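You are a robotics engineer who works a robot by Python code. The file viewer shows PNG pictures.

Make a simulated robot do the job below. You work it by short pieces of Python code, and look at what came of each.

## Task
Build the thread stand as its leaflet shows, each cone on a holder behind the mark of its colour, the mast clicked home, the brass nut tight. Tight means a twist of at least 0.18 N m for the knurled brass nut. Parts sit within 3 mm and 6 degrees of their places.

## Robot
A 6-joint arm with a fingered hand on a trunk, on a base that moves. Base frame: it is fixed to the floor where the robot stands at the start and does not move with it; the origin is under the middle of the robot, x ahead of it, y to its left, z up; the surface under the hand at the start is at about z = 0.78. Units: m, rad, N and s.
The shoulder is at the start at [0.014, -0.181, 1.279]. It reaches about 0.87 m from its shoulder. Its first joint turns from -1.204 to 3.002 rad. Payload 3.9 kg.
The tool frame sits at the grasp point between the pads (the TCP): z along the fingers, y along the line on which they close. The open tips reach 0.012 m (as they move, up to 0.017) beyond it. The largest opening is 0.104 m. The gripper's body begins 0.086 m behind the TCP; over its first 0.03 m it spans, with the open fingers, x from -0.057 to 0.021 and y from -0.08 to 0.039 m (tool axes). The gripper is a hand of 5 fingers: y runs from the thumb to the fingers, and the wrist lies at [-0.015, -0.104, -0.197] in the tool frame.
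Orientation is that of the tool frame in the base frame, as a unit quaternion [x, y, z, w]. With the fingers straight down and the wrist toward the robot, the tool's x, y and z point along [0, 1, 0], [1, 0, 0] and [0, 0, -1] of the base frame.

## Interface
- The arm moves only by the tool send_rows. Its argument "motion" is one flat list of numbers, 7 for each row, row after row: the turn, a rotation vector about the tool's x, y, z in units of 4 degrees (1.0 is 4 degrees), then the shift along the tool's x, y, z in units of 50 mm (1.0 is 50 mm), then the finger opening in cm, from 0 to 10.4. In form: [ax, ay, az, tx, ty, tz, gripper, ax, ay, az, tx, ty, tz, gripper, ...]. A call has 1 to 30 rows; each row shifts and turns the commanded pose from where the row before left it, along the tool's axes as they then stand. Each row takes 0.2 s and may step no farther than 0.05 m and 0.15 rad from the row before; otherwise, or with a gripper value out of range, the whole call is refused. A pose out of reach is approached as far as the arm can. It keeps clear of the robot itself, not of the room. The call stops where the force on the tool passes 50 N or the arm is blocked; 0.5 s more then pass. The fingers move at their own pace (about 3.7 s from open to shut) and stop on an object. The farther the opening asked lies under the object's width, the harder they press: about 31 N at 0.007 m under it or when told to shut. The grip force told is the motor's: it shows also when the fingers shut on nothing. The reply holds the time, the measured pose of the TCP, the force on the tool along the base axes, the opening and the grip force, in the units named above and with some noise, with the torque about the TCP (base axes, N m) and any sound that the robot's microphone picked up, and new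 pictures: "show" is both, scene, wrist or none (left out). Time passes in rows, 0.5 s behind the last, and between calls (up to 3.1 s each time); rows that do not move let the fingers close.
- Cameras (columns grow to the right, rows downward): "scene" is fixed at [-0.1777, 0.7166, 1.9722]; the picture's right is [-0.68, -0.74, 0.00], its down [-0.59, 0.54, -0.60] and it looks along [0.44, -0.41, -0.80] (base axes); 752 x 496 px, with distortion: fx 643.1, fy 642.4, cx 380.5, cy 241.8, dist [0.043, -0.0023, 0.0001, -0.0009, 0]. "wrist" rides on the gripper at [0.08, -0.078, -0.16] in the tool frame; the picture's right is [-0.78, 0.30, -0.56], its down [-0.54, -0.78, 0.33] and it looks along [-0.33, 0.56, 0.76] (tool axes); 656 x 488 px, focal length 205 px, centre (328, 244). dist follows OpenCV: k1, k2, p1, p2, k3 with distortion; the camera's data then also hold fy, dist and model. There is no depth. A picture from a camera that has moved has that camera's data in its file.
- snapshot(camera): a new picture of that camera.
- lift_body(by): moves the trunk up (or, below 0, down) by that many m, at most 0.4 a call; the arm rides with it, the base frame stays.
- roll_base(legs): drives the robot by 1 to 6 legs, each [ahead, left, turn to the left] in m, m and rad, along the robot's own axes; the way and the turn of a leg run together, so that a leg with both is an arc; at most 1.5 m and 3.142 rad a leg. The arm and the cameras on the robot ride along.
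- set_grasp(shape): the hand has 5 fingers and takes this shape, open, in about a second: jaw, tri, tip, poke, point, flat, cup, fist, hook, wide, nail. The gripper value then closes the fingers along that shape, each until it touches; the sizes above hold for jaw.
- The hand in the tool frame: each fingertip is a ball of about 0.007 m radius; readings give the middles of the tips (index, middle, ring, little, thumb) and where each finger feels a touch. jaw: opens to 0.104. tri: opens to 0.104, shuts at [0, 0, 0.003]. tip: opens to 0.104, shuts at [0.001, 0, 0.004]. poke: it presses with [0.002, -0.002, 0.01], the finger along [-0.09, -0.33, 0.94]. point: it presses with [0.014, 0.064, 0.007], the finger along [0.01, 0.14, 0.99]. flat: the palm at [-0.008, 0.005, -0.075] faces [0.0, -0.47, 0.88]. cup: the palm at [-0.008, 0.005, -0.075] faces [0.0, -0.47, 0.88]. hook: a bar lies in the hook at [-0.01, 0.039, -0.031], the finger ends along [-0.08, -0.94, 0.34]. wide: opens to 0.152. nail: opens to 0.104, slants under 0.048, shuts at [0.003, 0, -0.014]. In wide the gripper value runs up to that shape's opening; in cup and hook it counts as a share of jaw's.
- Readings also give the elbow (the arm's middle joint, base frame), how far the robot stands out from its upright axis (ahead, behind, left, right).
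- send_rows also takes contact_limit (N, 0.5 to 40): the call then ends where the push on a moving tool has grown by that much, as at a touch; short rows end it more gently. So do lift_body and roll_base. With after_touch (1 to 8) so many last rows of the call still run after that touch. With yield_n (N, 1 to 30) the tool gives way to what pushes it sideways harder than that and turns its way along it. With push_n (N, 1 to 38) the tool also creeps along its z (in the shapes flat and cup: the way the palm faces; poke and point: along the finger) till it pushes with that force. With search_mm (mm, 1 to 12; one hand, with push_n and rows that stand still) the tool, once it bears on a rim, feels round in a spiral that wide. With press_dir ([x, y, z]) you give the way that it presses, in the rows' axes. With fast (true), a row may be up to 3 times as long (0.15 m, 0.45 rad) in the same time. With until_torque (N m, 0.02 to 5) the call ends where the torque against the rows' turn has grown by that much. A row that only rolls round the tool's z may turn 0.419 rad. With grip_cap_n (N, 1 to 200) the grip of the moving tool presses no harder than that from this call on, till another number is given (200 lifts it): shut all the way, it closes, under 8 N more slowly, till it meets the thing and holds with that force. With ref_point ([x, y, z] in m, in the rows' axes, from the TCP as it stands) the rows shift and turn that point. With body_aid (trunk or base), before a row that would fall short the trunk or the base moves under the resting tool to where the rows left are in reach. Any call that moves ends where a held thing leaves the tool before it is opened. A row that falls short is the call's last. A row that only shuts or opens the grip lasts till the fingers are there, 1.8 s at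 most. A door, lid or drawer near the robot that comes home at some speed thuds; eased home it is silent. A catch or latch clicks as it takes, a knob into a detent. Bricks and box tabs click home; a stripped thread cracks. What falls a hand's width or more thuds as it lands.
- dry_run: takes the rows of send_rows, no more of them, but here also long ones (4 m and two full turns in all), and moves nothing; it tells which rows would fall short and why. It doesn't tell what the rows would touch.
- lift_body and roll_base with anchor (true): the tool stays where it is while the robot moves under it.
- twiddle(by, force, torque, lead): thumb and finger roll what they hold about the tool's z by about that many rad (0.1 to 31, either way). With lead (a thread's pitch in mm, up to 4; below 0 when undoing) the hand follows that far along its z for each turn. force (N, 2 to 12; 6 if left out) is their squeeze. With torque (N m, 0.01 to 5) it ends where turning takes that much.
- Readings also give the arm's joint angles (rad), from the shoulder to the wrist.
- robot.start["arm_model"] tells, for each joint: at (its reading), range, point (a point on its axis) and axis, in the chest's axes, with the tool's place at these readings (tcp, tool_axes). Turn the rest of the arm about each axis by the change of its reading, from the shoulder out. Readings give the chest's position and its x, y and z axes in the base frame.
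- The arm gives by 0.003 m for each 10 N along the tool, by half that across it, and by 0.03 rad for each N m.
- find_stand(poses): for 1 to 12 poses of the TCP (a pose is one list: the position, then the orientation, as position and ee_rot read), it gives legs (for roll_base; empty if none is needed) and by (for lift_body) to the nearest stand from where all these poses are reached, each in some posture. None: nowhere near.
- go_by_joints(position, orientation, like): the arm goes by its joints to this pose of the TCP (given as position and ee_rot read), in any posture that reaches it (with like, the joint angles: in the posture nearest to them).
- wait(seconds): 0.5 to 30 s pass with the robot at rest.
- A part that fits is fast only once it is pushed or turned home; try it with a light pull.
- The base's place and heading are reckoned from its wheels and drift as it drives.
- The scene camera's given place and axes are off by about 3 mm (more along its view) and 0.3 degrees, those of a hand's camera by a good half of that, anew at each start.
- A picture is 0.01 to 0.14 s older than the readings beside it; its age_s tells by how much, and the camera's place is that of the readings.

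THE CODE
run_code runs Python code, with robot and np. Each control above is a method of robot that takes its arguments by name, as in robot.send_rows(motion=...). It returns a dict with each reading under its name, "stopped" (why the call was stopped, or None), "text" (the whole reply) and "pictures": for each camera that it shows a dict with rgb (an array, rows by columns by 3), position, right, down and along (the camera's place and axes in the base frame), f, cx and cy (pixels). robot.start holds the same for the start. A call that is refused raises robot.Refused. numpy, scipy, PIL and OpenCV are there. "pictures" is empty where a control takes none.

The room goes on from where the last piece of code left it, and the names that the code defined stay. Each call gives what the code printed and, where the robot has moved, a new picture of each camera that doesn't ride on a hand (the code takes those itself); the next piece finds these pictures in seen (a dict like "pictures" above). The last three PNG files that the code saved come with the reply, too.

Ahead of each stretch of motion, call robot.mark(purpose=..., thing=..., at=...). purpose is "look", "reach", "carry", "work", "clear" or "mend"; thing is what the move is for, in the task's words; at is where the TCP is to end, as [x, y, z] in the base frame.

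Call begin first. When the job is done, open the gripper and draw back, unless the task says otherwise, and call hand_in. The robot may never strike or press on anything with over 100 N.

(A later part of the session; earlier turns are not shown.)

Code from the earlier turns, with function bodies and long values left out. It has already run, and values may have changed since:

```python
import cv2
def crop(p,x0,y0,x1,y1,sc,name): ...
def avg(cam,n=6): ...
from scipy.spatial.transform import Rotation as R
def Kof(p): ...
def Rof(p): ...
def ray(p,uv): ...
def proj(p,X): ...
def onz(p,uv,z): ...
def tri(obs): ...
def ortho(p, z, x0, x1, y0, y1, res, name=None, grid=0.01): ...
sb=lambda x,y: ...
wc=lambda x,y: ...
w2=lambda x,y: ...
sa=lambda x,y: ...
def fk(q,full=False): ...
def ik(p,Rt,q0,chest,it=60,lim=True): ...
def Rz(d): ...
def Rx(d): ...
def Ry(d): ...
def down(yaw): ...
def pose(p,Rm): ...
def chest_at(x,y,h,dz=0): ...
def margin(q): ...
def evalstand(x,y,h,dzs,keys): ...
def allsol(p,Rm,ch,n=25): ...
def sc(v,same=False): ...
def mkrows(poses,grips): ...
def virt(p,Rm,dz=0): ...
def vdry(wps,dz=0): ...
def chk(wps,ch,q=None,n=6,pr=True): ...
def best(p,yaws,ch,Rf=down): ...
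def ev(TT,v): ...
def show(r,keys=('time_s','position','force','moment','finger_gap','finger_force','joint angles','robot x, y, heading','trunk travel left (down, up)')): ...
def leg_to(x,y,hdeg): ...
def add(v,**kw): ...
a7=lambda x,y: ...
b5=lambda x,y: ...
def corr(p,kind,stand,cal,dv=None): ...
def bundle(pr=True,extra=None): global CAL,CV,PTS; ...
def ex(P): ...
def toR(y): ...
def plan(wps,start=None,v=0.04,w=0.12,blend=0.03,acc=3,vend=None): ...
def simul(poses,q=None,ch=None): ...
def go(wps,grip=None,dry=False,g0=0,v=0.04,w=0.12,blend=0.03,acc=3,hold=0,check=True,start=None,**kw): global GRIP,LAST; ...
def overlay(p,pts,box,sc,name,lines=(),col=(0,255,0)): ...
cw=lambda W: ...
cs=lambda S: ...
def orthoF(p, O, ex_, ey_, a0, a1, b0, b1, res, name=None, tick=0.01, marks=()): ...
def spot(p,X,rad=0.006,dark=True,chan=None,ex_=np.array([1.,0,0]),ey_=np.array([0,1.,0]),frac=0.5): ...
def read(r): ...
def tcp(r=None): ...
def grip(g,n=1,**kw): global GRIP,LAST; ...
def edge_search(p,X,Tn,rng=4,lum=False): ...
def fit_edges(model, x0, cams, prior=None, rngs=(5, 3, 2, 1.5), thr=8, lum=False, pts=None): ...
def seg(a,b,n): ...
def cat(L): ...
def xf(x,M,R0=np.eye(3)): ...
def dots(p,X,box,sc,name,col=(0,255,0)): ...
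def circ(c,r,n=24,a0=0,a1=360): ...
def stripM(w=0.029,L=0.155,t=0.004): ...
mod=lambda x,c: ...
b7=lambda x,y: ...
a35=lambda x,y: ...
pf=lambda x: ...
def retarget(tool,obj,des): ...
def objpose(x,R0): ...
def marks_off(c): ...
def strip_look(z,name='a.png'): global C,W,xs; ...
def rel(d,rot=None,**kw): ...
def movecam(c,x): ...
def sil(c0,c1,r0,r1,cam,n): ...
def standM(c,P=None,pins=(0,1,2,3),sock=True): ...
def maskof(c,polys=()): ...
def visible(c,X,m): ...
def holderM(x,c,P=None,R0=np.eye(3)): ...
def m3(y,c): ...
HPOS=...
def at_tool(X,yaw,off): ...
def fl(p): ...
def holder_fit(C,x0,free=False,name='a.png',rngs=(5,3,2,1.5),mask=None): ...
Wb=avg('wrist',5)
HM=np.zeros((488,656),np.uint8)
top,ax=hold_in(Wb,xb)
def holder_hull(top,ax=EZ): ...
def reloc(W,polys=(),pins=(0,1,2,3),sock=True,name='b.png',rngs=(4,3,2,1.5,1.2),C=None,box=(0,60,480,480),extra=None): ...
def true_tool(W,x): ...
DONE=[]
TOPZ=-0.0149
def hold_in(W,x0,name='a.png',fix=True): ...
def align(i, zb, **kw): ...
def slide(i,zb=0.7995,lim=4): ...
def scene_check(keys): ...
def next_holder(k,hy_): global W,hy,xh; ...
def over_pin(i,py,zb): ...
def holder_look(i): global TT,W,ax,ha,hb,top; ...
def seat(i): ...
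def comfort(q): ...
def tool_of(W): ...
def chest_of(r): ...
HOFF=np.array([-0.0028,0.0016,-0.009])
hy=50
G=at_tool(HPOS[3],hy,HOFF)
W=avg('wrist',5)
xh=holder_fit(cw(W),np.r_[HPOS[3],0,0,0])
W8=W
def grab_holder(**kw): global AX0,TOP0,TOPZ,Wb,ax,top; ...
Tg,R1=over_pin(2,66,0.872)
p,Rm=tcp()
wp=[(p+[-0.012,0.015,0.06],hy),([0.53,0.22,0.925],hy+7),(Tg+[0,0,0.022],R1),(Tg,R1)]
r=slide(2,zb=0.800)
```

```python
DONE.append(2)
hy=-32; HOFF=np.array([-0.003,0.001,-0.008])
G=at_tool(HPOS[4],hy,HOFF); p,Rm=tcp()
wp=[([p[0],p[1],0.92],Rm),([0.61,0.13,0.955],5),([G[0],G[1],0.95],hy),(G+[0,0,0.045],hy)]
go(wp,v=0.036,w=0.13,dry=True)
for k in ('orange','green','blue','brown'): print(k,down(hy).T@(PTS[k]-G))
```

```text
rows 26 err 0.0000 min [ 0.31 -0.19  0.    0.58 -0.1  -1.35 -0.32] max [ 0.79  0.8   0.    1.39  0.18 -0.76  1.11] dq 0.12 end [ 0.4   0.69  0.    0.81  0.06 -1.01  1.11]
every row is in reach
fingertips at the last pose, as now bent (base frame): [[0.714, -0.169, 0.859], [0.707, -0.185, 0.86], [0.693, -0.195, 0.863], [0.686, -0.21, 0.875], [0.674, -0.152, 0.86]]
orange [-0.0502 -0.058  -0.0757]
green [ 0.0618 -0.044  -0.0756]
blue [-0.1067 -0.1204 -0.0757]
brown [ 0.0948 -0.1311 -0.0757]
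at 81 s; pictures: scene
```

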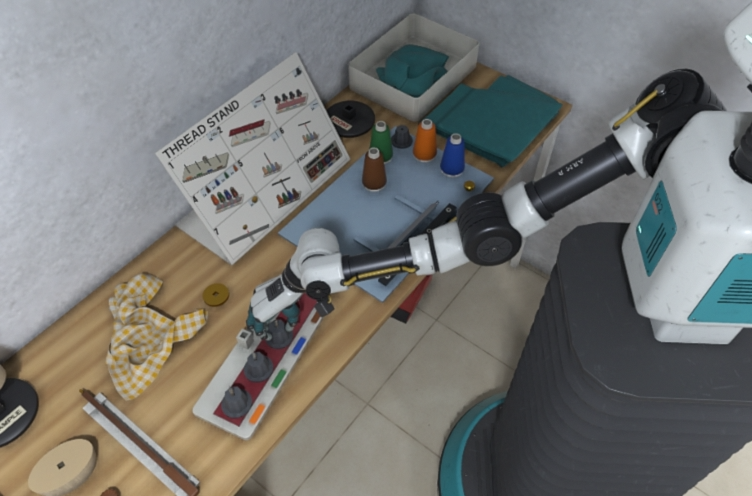

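```python
hy=-35; G=at_tool(HPOS[4],hy,HOFF)
scene_check([4])
robot.mark(purpose='clear',thing='third holder',at=fl([p[0],p[1],0.92]))
grip(4.5)
robot.mark(purpose='reach',thing='fourth holder',at=fl(G))
r=go([([p[0],p[1],0.92],Rm),([0.61,0.13,0.96],5),([G[0],G[1],0.955],hy),(G+[0,0,0.055],hy)],v=0.033,w=0.13,acc=4)
assert r and not r['stopped']
W=avg('wrist',5); xh=holder_fit(cw(W),np.r_[HPOS[4],0,0,0]); print((xh[:3]-HPOS[4])*1000)
overlay(cw(W),{k:PTS[k] for k in ('brown','green','orange','blue','holder4')},(0,0,656,488),2,'b.png')
```

```text
holder 4 scene offset mm [-0.2  0.1  0. ] 7.1
stopped: None {'time_s': 82.1, 'position': [0.4364, 0.4276, 0.8312], 'force': [0.4, 0.3, -0.2], 'moment': [-0.02, 0.0, 0.02], 'finger_gap': 0.0445, 'finger_force': 0.0, 'joint angles': [0.787, -0.173, 0.0, 0.583, 0.07, -0.757, -0.319], 'robot x, y, heading': [-0.0863, 0.0304, 0.788], 'trunk travel left (down, up)': [-0.442, 0.015]}
  extra: {'mean force': [0.18, -0.5, 0.69], "joints allow a turn about the tool's z of": [0.873, -0.175]}
  tips [[0.0056, 0.0296, 0.004], [-0.0118, 0.0296, 0.0026], [-0.027, 0.0305, 0.0003], [-0.0424, 0.0315, -0.0117], [0.0008, -0.0306, 0.0023]]
rows 29 err 0.0000 min [ 0.32 -0.19  0.    0.58 -0.09 -1.37 -0.32] max [ 0.79  0.79  0.    1.4   0.16 -0.76  1.16] dq 0.11 end [ 0.41  0.69  0.    0.84  0.05 -1.06  1.16]
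stopped: None {'time_s': 88.3, 'position': [0.6926, -0.1625, 0.8765], 'force': [-0.1, -0.1, 0.4], 'moment': [-0.01, -0.02, 0.0], 'finger_gap': 0.0446, 'finger_force': 0.2, 'joint angles': [0.391, 0.696, 0.0, 0.874, 0.051, -1.086, 1.171], 'robot x, y, heading': [-0.0863, 0.0304, 0.788], 'trunk travel left (down, up)': [-0.442, 0.015]}
  extra: {"joints allow a turn about the tool's z of": [0.349, -1.222]}
  off target mm [ 0.8 -1.6 -0.9] deg [ 0.25  0.07 -0.38]
fit: n 98 med px 0.11
[ 0.36   -2.0138 -1.4333]
at 88 s; pictures: scene, a.png, b.png
```

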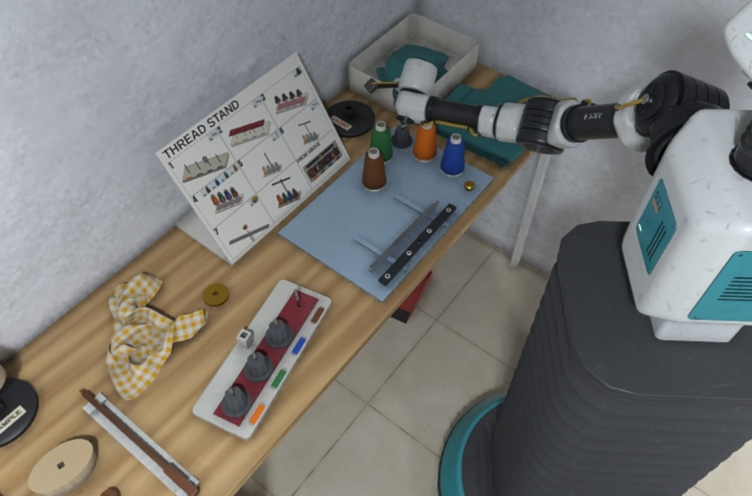

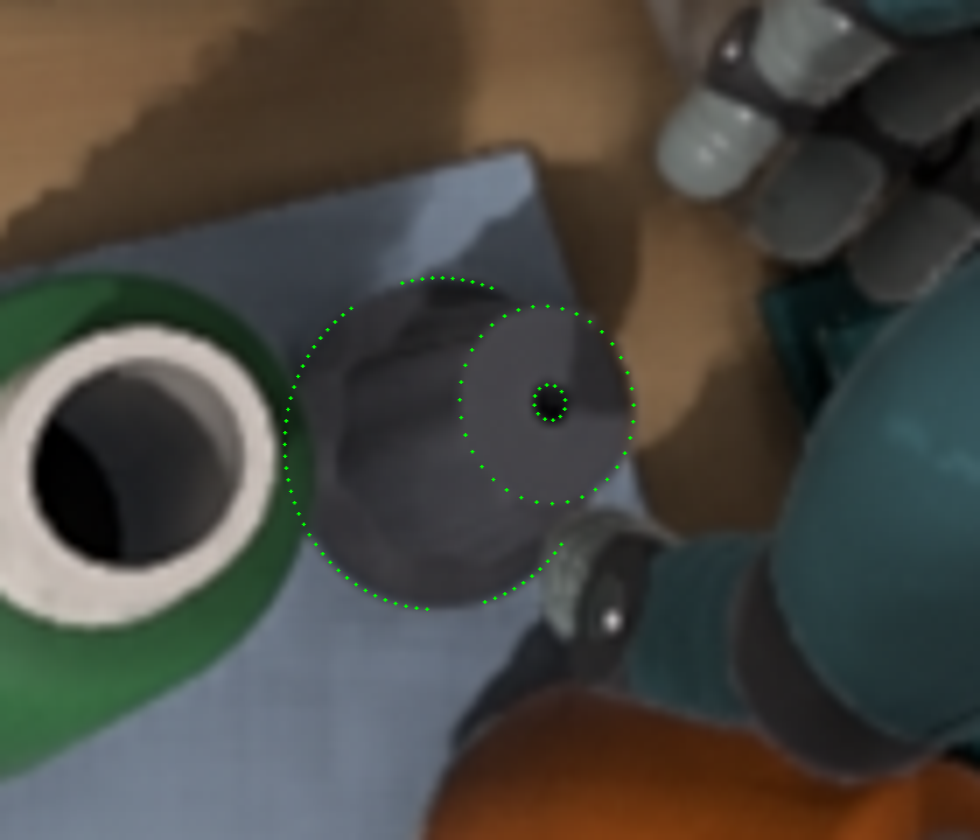

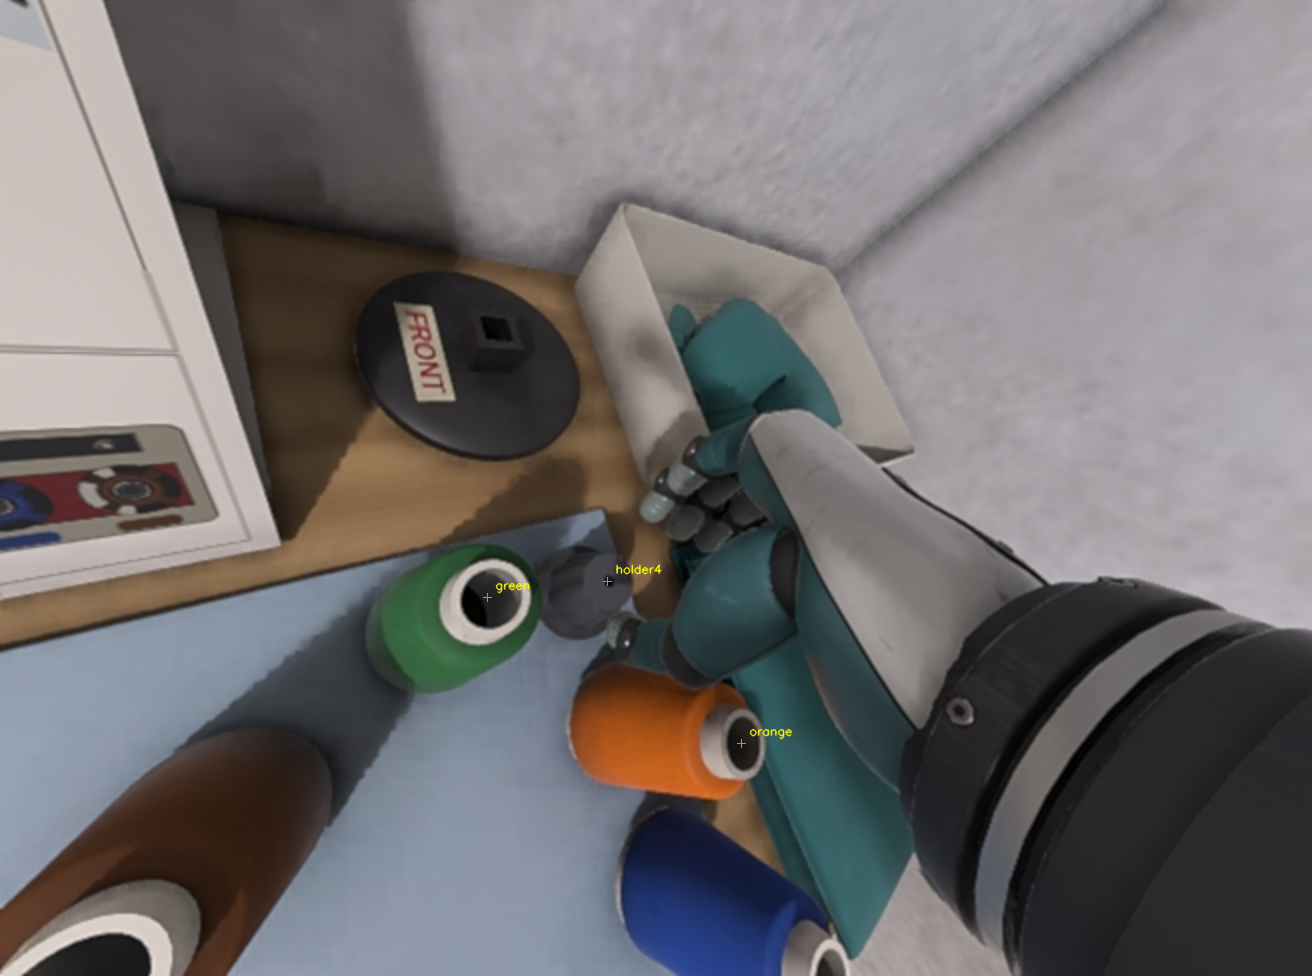

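```python
W9=W; C9=movecam(cw(W9),np.r_[HPOS[4]-xh[:3],0,0,0])
def cone_hull(top): return np.vstack([circ(top,0.013,16)[0],circ(top-[0,0,0.011],0.019,16)[0],circ(top-[0,0,0.105],0.031,16)[0]])
G=at_tool(xh[:3],hy,HOFF)
r=go([(G,hy)],v=0.005,acc=1,contact_limit=3); assert r and not r['stopped']
Wa=avg('wrist',4); Ca=cw(Wa)
m=np.zeros((488,656),np.uint8); cv2.fillConvexPoly(m,cv2.convexHull(proj(Ca,cone_hull(PTS['green']+xh[:3]-HPOS[4])).astype(np.int32)),1)
HM0=HM.copy(); HM=np.maximum(HM0,cv2.dilate(m,np.ones((9,9),np.uint8)))
xa=holder_fit(Ca,xh,mask=HM); ta=tool_of(Wa); b=ta[1].T@(xa[:3]-ta[0]); print('before',b)
r=grip(2.2,2,grip_cap_n=14); assert 0.026<r['finger_gap']<0.038
Wb=avg('wrist',6); TOPZ=b[2]; top,ax=hold_in(Wb,xa,name='c.png'); TOP0,AX0=top.copy(),ax.copy(); HM=HM0
overlay(cw(Wb),{k:PTS[k] for k in ('brown','green','orange','blue','holder4')},(0,0,656,488),2,'b.png')
```

```text
rows 13 err 0.0000 min [ 0.39  0.61  0.    0.44 -0.1  -1.09  1.16] max [ 0.57  0.7   0.    0.87  0.05 -0.79  1.18] dq 0.05 end [ 0.57  0.61  0.    0.44 -0.1  -0.79  1.18]
stopped: None {'time_s': 91.9, 'position': [0.6924, -0.1639, 0.8208], 'force': [0.3, -0.6, 0.0], 'moment': [-0.06, 0.01, 0.01], 'finger_gap': 0.0446, 'finger_force': 0.0, 'joint angles': [0.522, 0.616, 0.0, 0.522, -0.079, -0.831, 1.182], 'robot x, y, heading': [-0.0863, 0.0304, 0.788], 'trunk travel left (down, up)': [-0.442, 0.015]}
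  extra: {"joints allow a turn about the tool's z of": [0.175, -0.873]}
  off target mm [ 0.2 -1.2  1.1] deg [-0.24 -0.27  0.28]
fit: n 48 med px 0.19
before [-0.0026  0.0001 -0.0081]
stopped: None {'time_s': 93.2, 'position': [0.6928, -0.1644, 0.821], 'force': [0.9, 0.5, 0.5], 'moment': [-0.03, 0.0, 0.0], 'finger_gap': 0.0275, 'finger_force': 9.6, 'joint angles': [0.517, 0.618, 0.0, 0.534, -0.075, -0.838, 1.183], 'robot x, y, heading': [-0.0863, 0.0304, 0.788], 'trunk travel left (down, up)': [-0.442, 0.015]}
  extra: {'mean force': [0.11, -0.28, 0.4], 'touch': [[0.0043, 0.018, 0.0047], [-0.0094, 0.0186, 0.0053], None, None, [-0.0019, -0.0173, 0.0041]], "joints allow a turn about the tool's z of": [0.175, -0.873]}
  tips [[0.0061, 0.0217, 0.0047], [-0.0117, 0.0231, 0.0038], [-0.0272, 0.016, 0.0], [-0.0416, 0.018, -0.0119], [0.0, -0.022, 0.003]]
fit: n 47 med px 0.11
in hand: top [-3.3   1.51 -8.05] bottom [-3.19  1.15 33.44] tilt deg [-0.15  0.5 ]
at 93 s; pictures: scene, a.png, c.png, b.png
```

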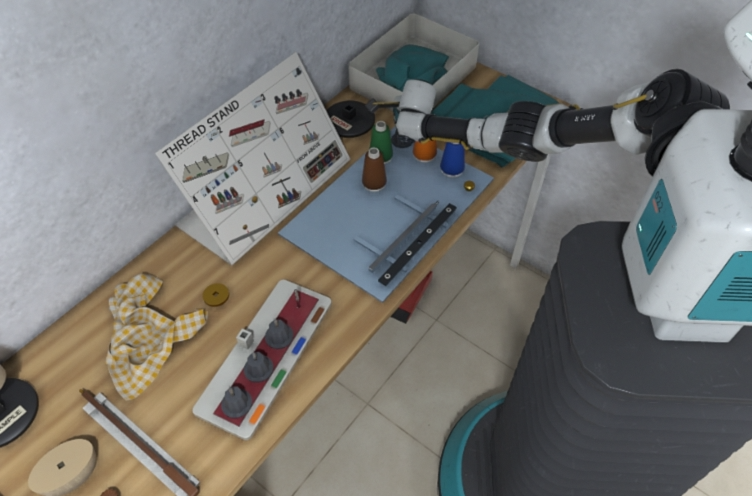

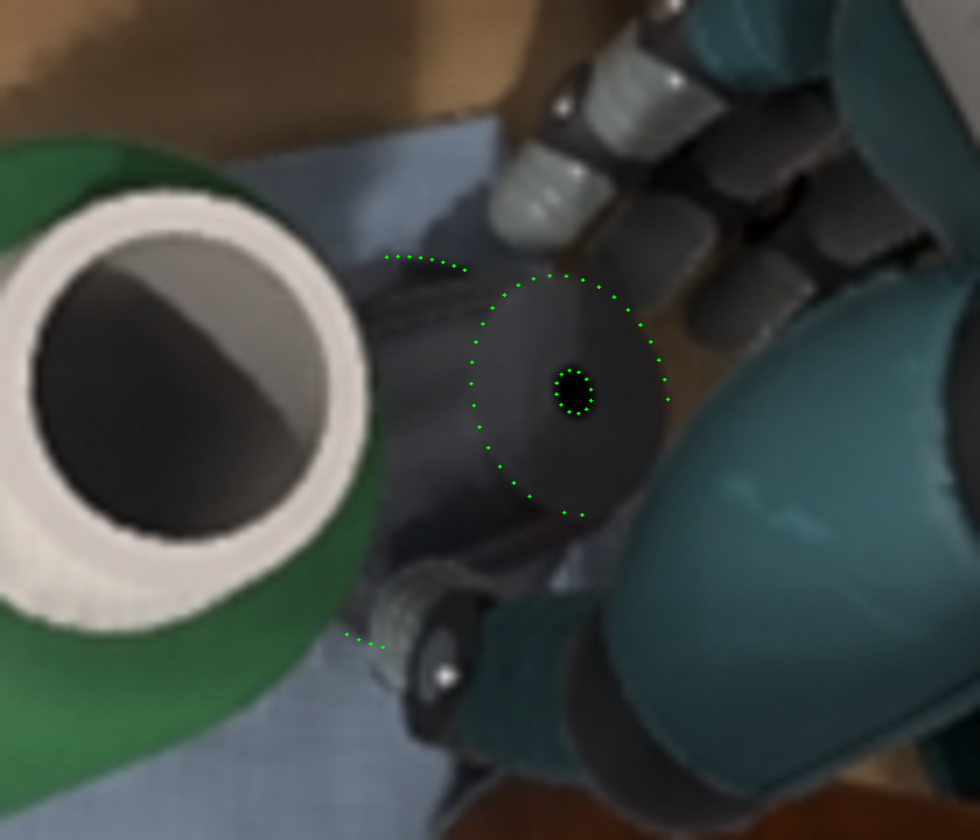

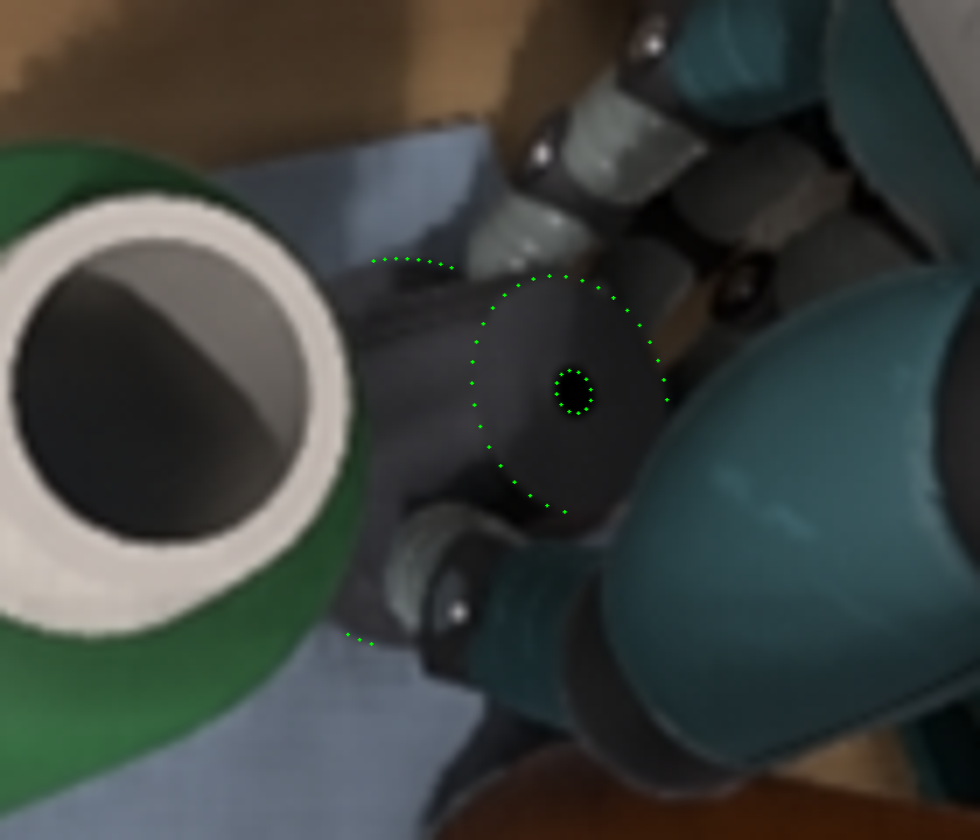

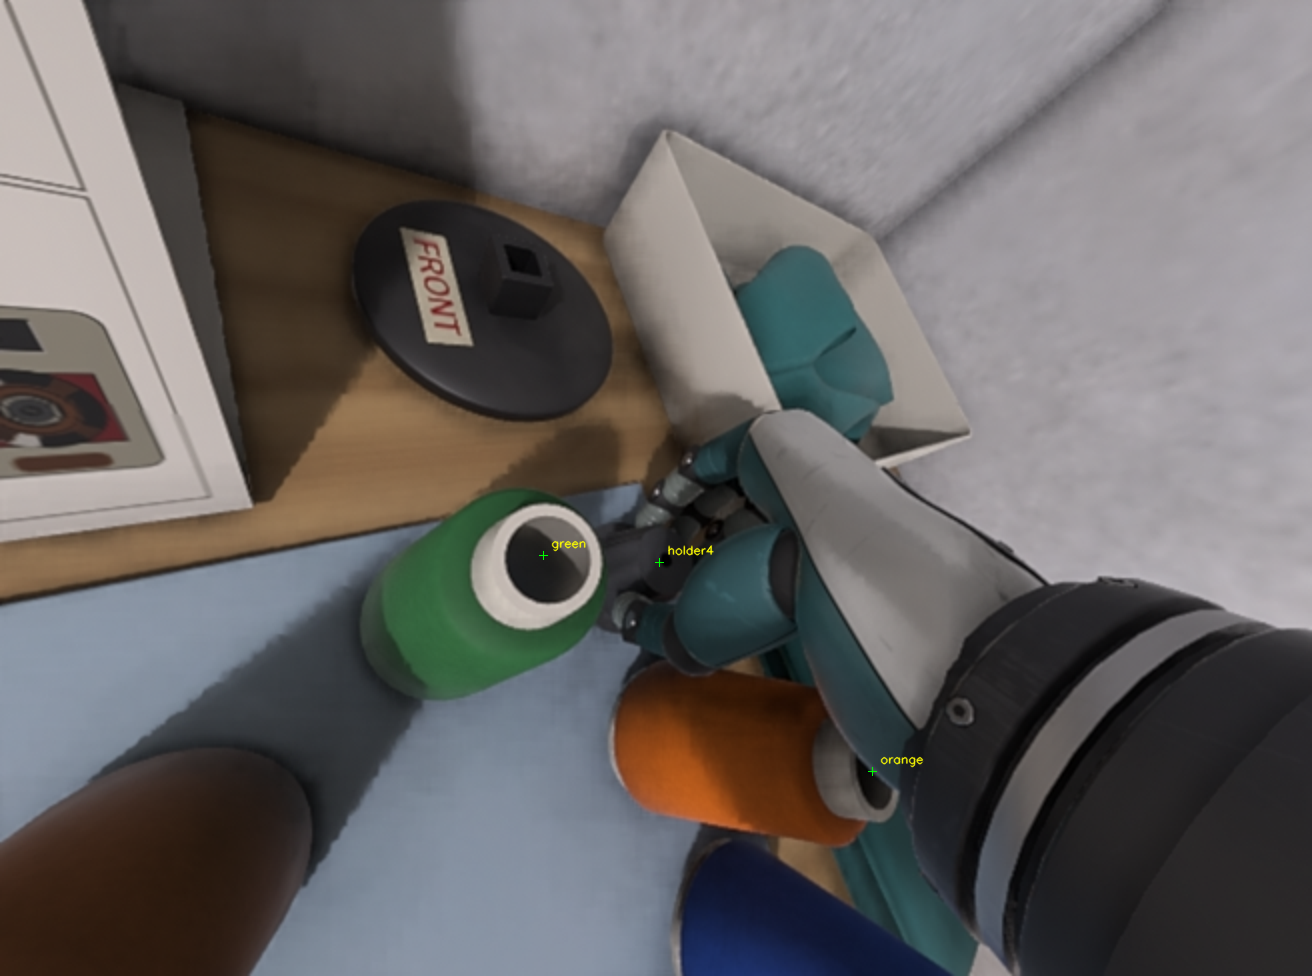

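```python
W10=Wb
Tg,R1=over_pin(3,45,0.872)
p,Rm=tcp()
robot.mark(purpose='carry',thing='fourth holder',at=fl(Tg-[0,0,0.072]))
wp=[([p[0],p[1],0.975],hy),([0.61,0.08,0.975],0),(Tg+[0,0,0.028],R1),(Tg,R1)]
r=go(wp,v=0.031,blend=0.03,hold=1)
assert r and not r['stopped']
holder_look(3)
```

```text
rows 28 err 0.0001 min [ 0.3  -0.15  0.    0.53 -0.17 -1.43  0.06] max [ 0.56  0.83  0.    1.52  0.2  -0.84  1.18] dq 0.14 end [ 0.55 -0.15  0.    1.19 -0.17 -1.09  0.06]
stopped: None {'time_s': 99.9, 'position': [0.4668, 0.3554, 0.9059], 'force': [0.0, -0.9, 0.0], 'moment': [0.0, 0.0, -0.01], 'finger_gap': 0.0268, 'finger_force': 9.9, 'joint angles': [0.553, -0.15, 0.0, 1.192, -0.173, -1.1, 0.066], 'robot x, y, heading': [-0.0863, 0.0304, 0.788], 'trunk travel left (down, up)': [-0.442, 0.015]}
  extra: {'touch': [[0.0052, 0.0173, 0.0043], [-0.0091, 0.0183, 0.0049], None, None, [-0.0023, -0.0187, 0.0043]], "joints allow a turn about the tool's z of": [1.396, -1.222]}
  off target mm [-0.8  0.3  0.3] deg [-0.14  0.18 -0.13]
fit: n 85 med px 0.20
in hand: top [-3.28  0.68 -8.06] bottom [-3.64  0.93 33.43] tilt deg [ 0.5  -0.35]
reloc mm/mrad [ 1.3  1.6 -0.5 -0.8  1.4  0.4] n 150 med 0.10
holder bottom - pin mm [  0.06   1.41 871.6 ] tilt deg [-0.09  0.13] true tcp [0.4677 0.3566 0.905 ]
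at 100 s; pictures: scene, a.png, b.png
```

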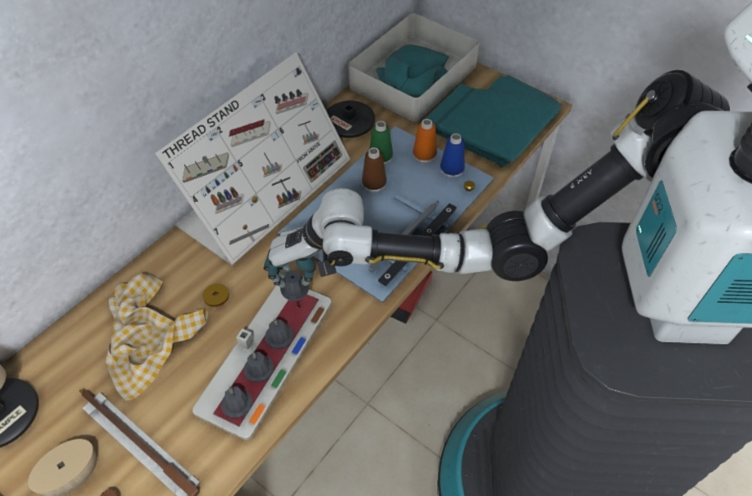

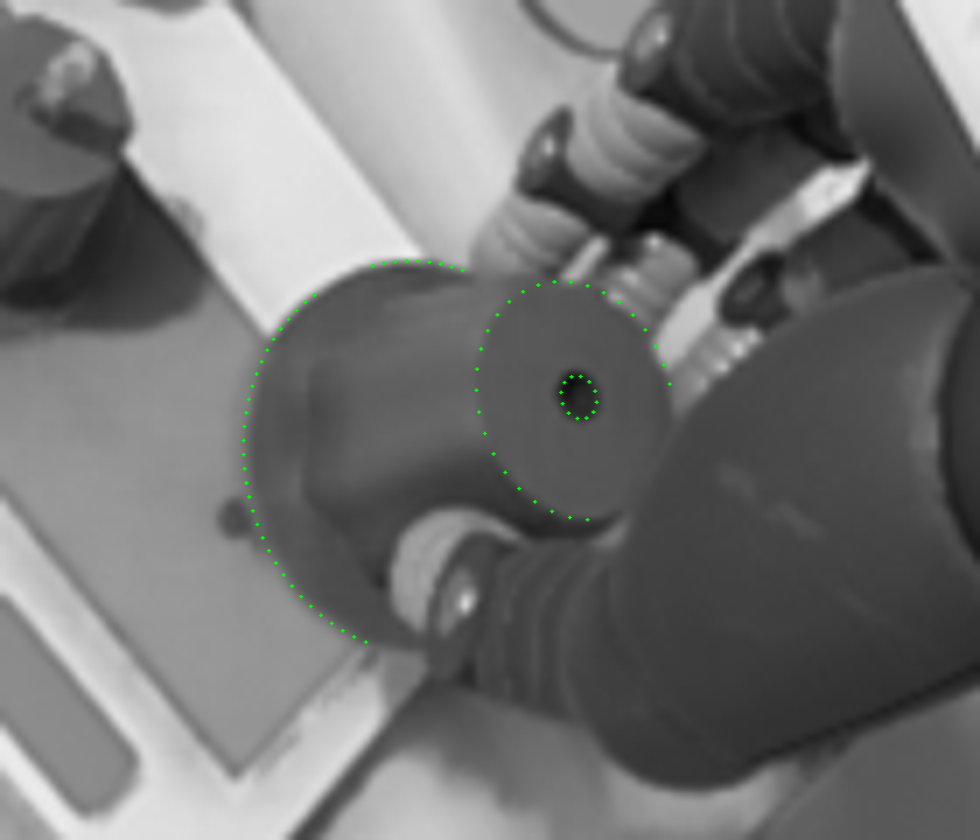

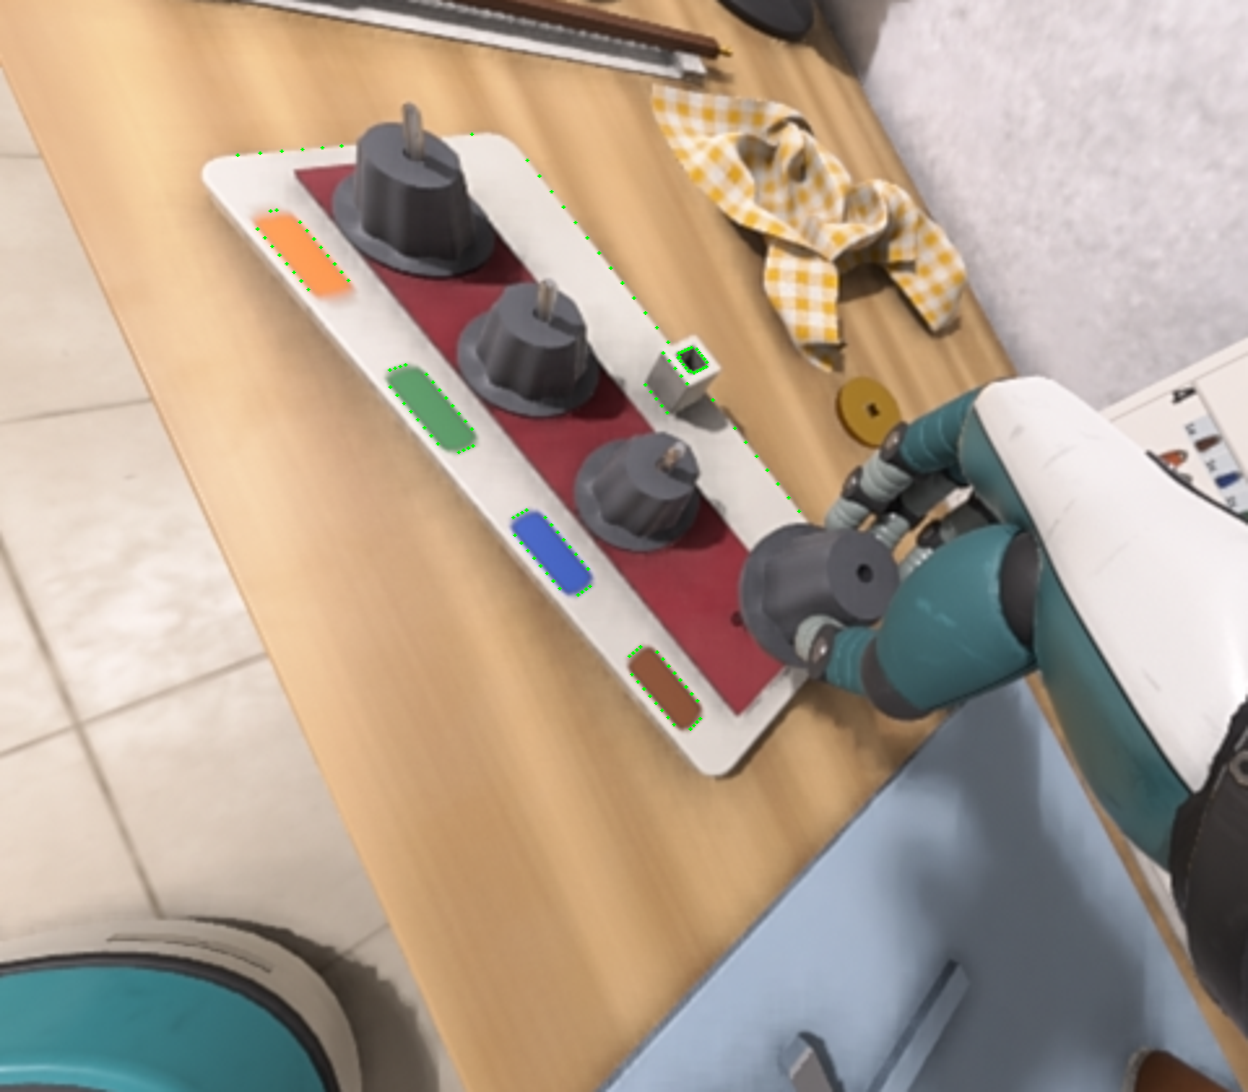

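```python
hb[1]-=0.0004
r=slide(3,zb=0.800)
holder_look(3)
CP=dict(ri=0.009,ro=0.012,r1=0.0195,z1=0.018,r2=0.0295,z2=0.095)
def coneM(x,c,P=None):
    P=P or CP; Rm=R.from_rotvec(x[3:6]).as_matrix(); cam=Rm.T@(c['position']-x[:3]); a=np.degrees(np.arctan2(cam[1],cam[0]))
    L=[circ([0,0,0],P['ri'],24),circ([0,0,0],P['ro'],16,a+95,a+270)]+sil([0,0,-P['z1']],[0,0,-P['z2']],P['r1'],P['r2'],cam,20)
    return xf(x,cat(L))
def mm(y,c):
    P=dict(CP,ri=y[0],ro=y[1],r1=y[2],r2=y[3]); return cat([coneM(np.r_[y[5+2*i:7+2*i],y[4],0,0,0],c,P) for i in range(2)])
y0=np.r_[CP['ri'],CP['ro'],CP['r1'],CP['r2'],0.8978,PTS['green'][:2],PTS['orange'][:2]]
y=fit_edges(mm,y0,[C9,CV['W0'],CV['S']],rngs=(4,3,2,1.5),thr=6); print(y,y0)
dots(C9,mm(y,C9)[0],(160,250,420,440),5,'c.png');
```

```text
stopped: None {'time_s': 104.2, 'position': [0.4675, 0.3536, 0.8359], 'force': [-0.5, -0.3, 0.1], 'moment': [0.01, 0.02, 0.02], 'finger_gap': 0.0263, 'finger_force': 9.9, 'joint angles': [0.555, -0.129, 0.0, 0.955, -0.175, -0.866, 0.103], 'robot x, y, heading': [-0.0863, 0.0304, 0.788], 'trunk travel left (down, up)': [-0.442, 0.015]}
  extra: {'touch': [[0.005, 0.0177, 0.0057], [-0.0093, 0.0178, 0.005], None, None, [-0.0018, -0.018, 0.0038]], "joints allow a turn about the tool's z of": [1.047, -0.873]}
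  off target mm [-1.1 -2.   1.1] deg [ 0.05 -0.03 -0.06]
fit: n 70 med px 0.10
in hand: top [-3.14  0.5  -8.06] bottom [-2.8   0.2  33.43] tilt deg [-0.46  0.41]
reloc mm/mrad [ 2.6  1.4 -0.3  0.3  1.8  1.2] n 140 med 0.10
holder bottom - pin mm [  0.3   -0.12 800.58] tilt deg [ 0.5  -0.17] true tcp [0.4689 0.3552 0.834 ]
fit: n 433 med px 0.29
[ 0.009   0.0119  0.0214  0.0307  0.8982  0.6871 -0.0855  0.6151 -0.1736] [ 0.009   0.012   0.0195  0.0295  0.8978  0.6876 -0.0855  0.6164 -0.1731]
at 104 s; pictures: scene, a.png, b.png, c.png
```

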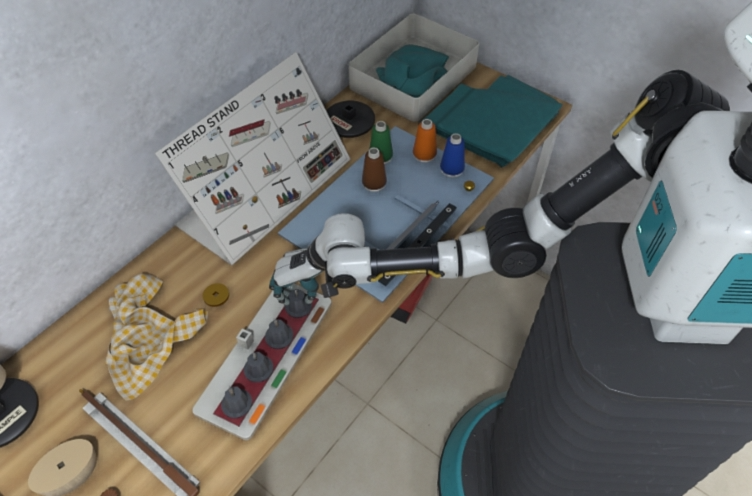

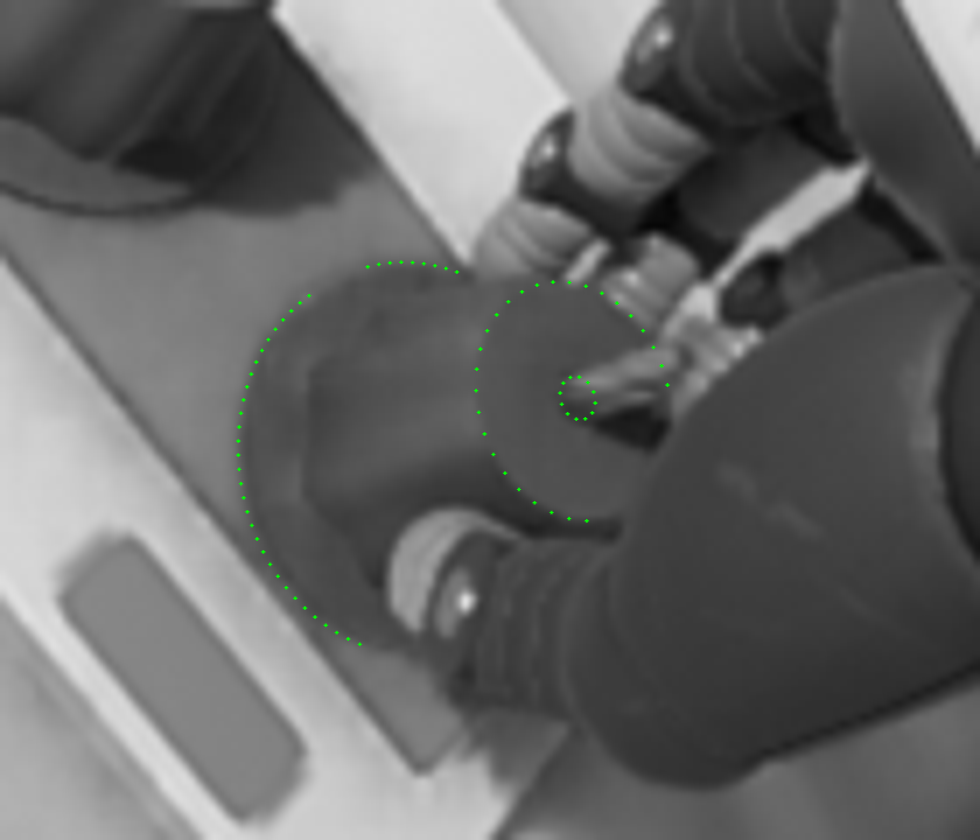

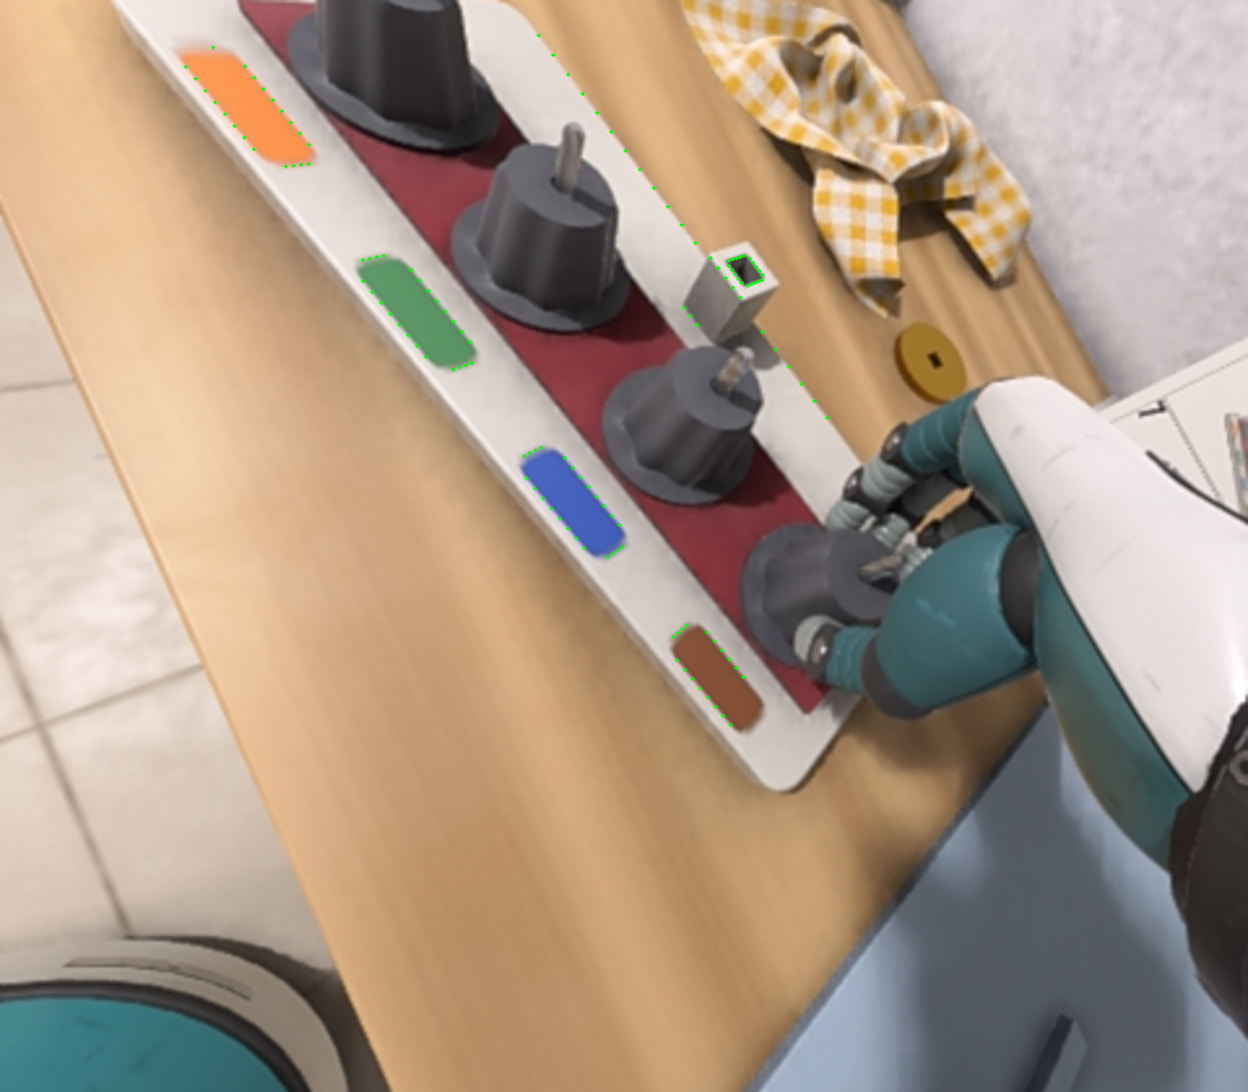

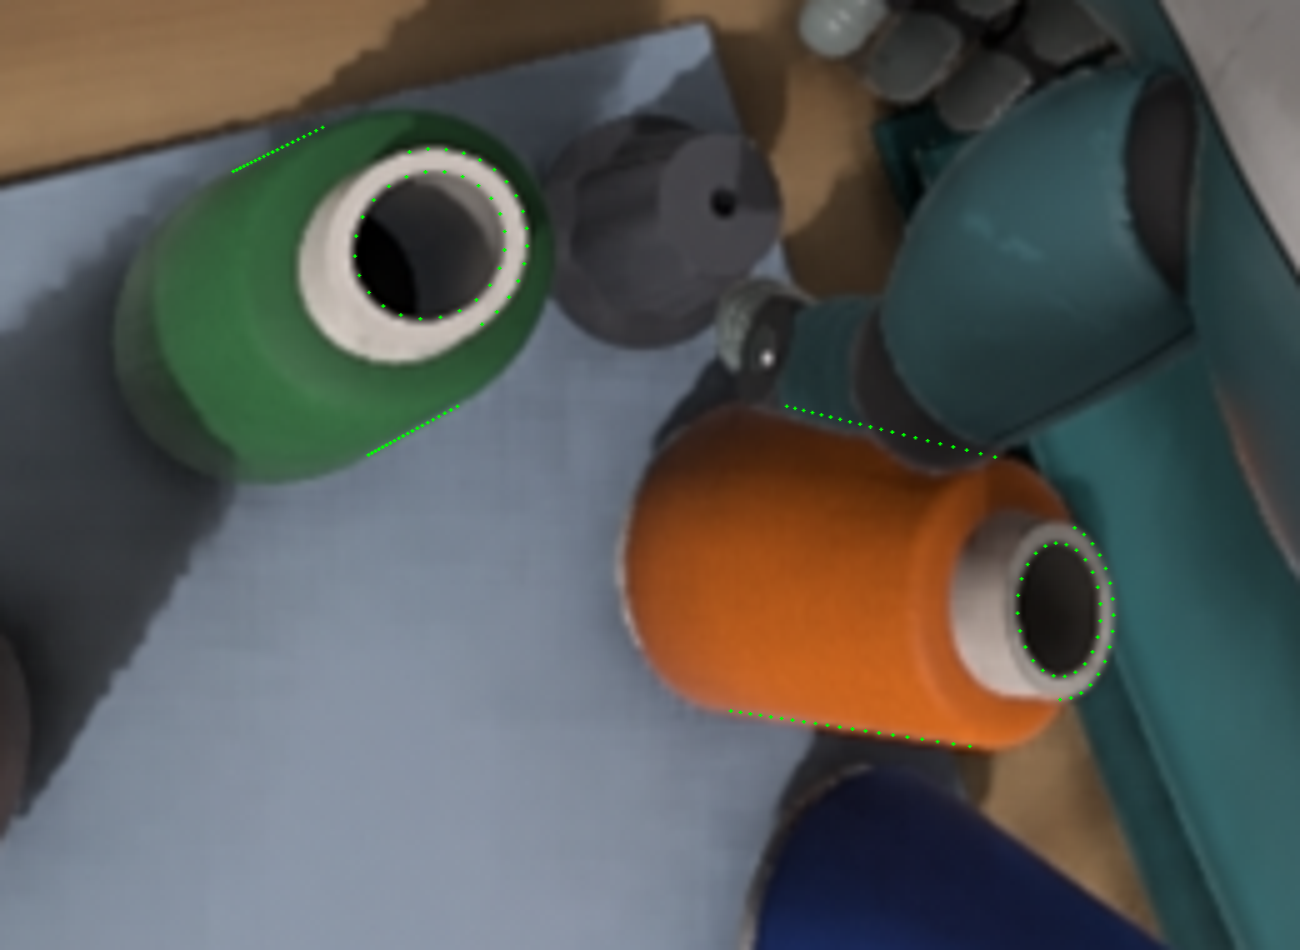

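```python
DONE.append(3); CP.update(ri=0.009,ro=0.012,r1=0.0212,r2=0.0305); CH_=0.110
CPOS={k:PTS[k].copy() for k in ('brown','green','orange','blue')}
COFF=np.array([-0.0028,0.001,-0.028])
def cone_fit(C,x0,free=False,name='a.png',mask=None,rngs=(5,3,2,1.5)):
    x0=np.array(x0); vis=visible(C,coneM(x0,C)[0],mask) if mask is not None else slice(None)
    def m(y,c):
        X,Tn=coneM(y,c); return X[vis],Tn[vis]
    x=fit_edges(m,x0,[C],prior=np.array([.01,.01,.0005,.02,.02,.001]) if free else np.array([.01,.01,.0003,.0003,.0003,.0003]),rngs=rngs,thr=5)
    u=proj(C,x[:3]-[0,0,0.03]).astype(int)
    if name: dots(C,m(x,C)[0],(u[0]-90,u[1]-70,u[0]+90,u[1]+70),6,name)
    return x
def cone_scene(k):
    S=avg('scene',3); x=cone_fit(cs(S),np.r_[CPOS[k],0,0,0],name=None,rngs=(2,1.5)); print(k,'scene offset',((x[:3]-CPOS[k])*1000).round(1))
def to_cone(k,yaw,via,zup,what,open_=None,dry=False):
    global hy,xh,W
    hy=yaw; cone_scene(k); p,Rm=tcp(); G=at_tool(CPOS[k],hy,COFF)
    wp=[([p[0],p[1],zup],Rm)]+via+[(G+[0,0,0.078],hy),(G+[0,0,0.045],hy)]
    if dry: return go(wp+[(G,hy)],v=0.034,w=0.14,dry=True)
    robot.mark(purpose='clear',thing=what,at=fl([p[0],p[1],zup]))
    grip(open_ or 6.0)
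    robot.mark(purpose='reach',thing=k+' cone',at=fl(G))
    r=go(wp,grip=6.0,g0=5,v=0.032,w=0.13); assert r and not r['stopped']
    W=avg('wrist',4); xh=cone_fit(cw(W),np.r_[CPOS[k],0,0,0],mask=HM); print((xh[:3]-CPOS[k])*1000)
to_cone('brown',35,[],0.935,'fourth holder',4.5)
```

```text
fit: n 81 med px 0.12
brown scene offset [ 0.8 -0.8 -0. ]
stopped: None {'time_s': 105.4, 'position': [0.4686, 0.3537, 0.8353], 'force': [0.5, 0.2, -0.1], 'moment': [0.0, 0.01, 0.0], 'finger_gap': 0.0443, 'finger_force': 0.0, 'joint angles': [0.555, -0.127, 0.0, 0.955, -0.175, -0.866, 0.103], 'robot x, y, heading': [-0.0863, 0.0304, 0.788], 'trunk travel left (down, up)': [-0.442, 0.015]}
  extra: {'mean force': [-0.02, 0.04, 0.18], "joints allow a turn about the tool's z of": [1.047, -0.873]}
  tips [[0.0062, 0.0303, 0.0039], [-0.0109, 0.0297, 0.0034], [-0.0278, 0.0308, -0.0003], [-0.043, 0.0322, -0.0124], [-0.0002, -0.0306, 0.0029]]
rows 20 err 0.0001 min [ 0.15 -0.14  0.    0.96 -0.18 -1.29  0.04] max [ 0.56  0.83  0.    1.59  0.75 -0.87  0.16] dq 0.10 end [ 0.16  0.79  0.    1.42  0.73 -0.98  0.08]
stopped: None {'time_s': 109.8, 'position': [0.6326, -0.0087, 0.9126], 'force': [0.3, -0.6, -0.2], 'moment': [-0.02, 0.0, 0.0], 'finger_gap': 0.0588, 'finger_force': 0.0, 'joint angles': [0.168, 0.78, 0.0, 1.426, 0.716, -0.99, 0.082], 'robot x, y, heading': [-0.0863, 0.0304, 0.788], 'trunk travel left (down, up)': [-0.442, 0.015]}
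  extra: {"joints allow a turn about the tool's z of": [2.094, -1.047]}
  off target mm [ 2.6  0.3 -0.8] deg [ 0.05 -0.15  0.28]
fit: n 71 med px 0.11
[-1.1318 -1.8122  1.2008]
at 110 s; pictures: scene, a.png
```

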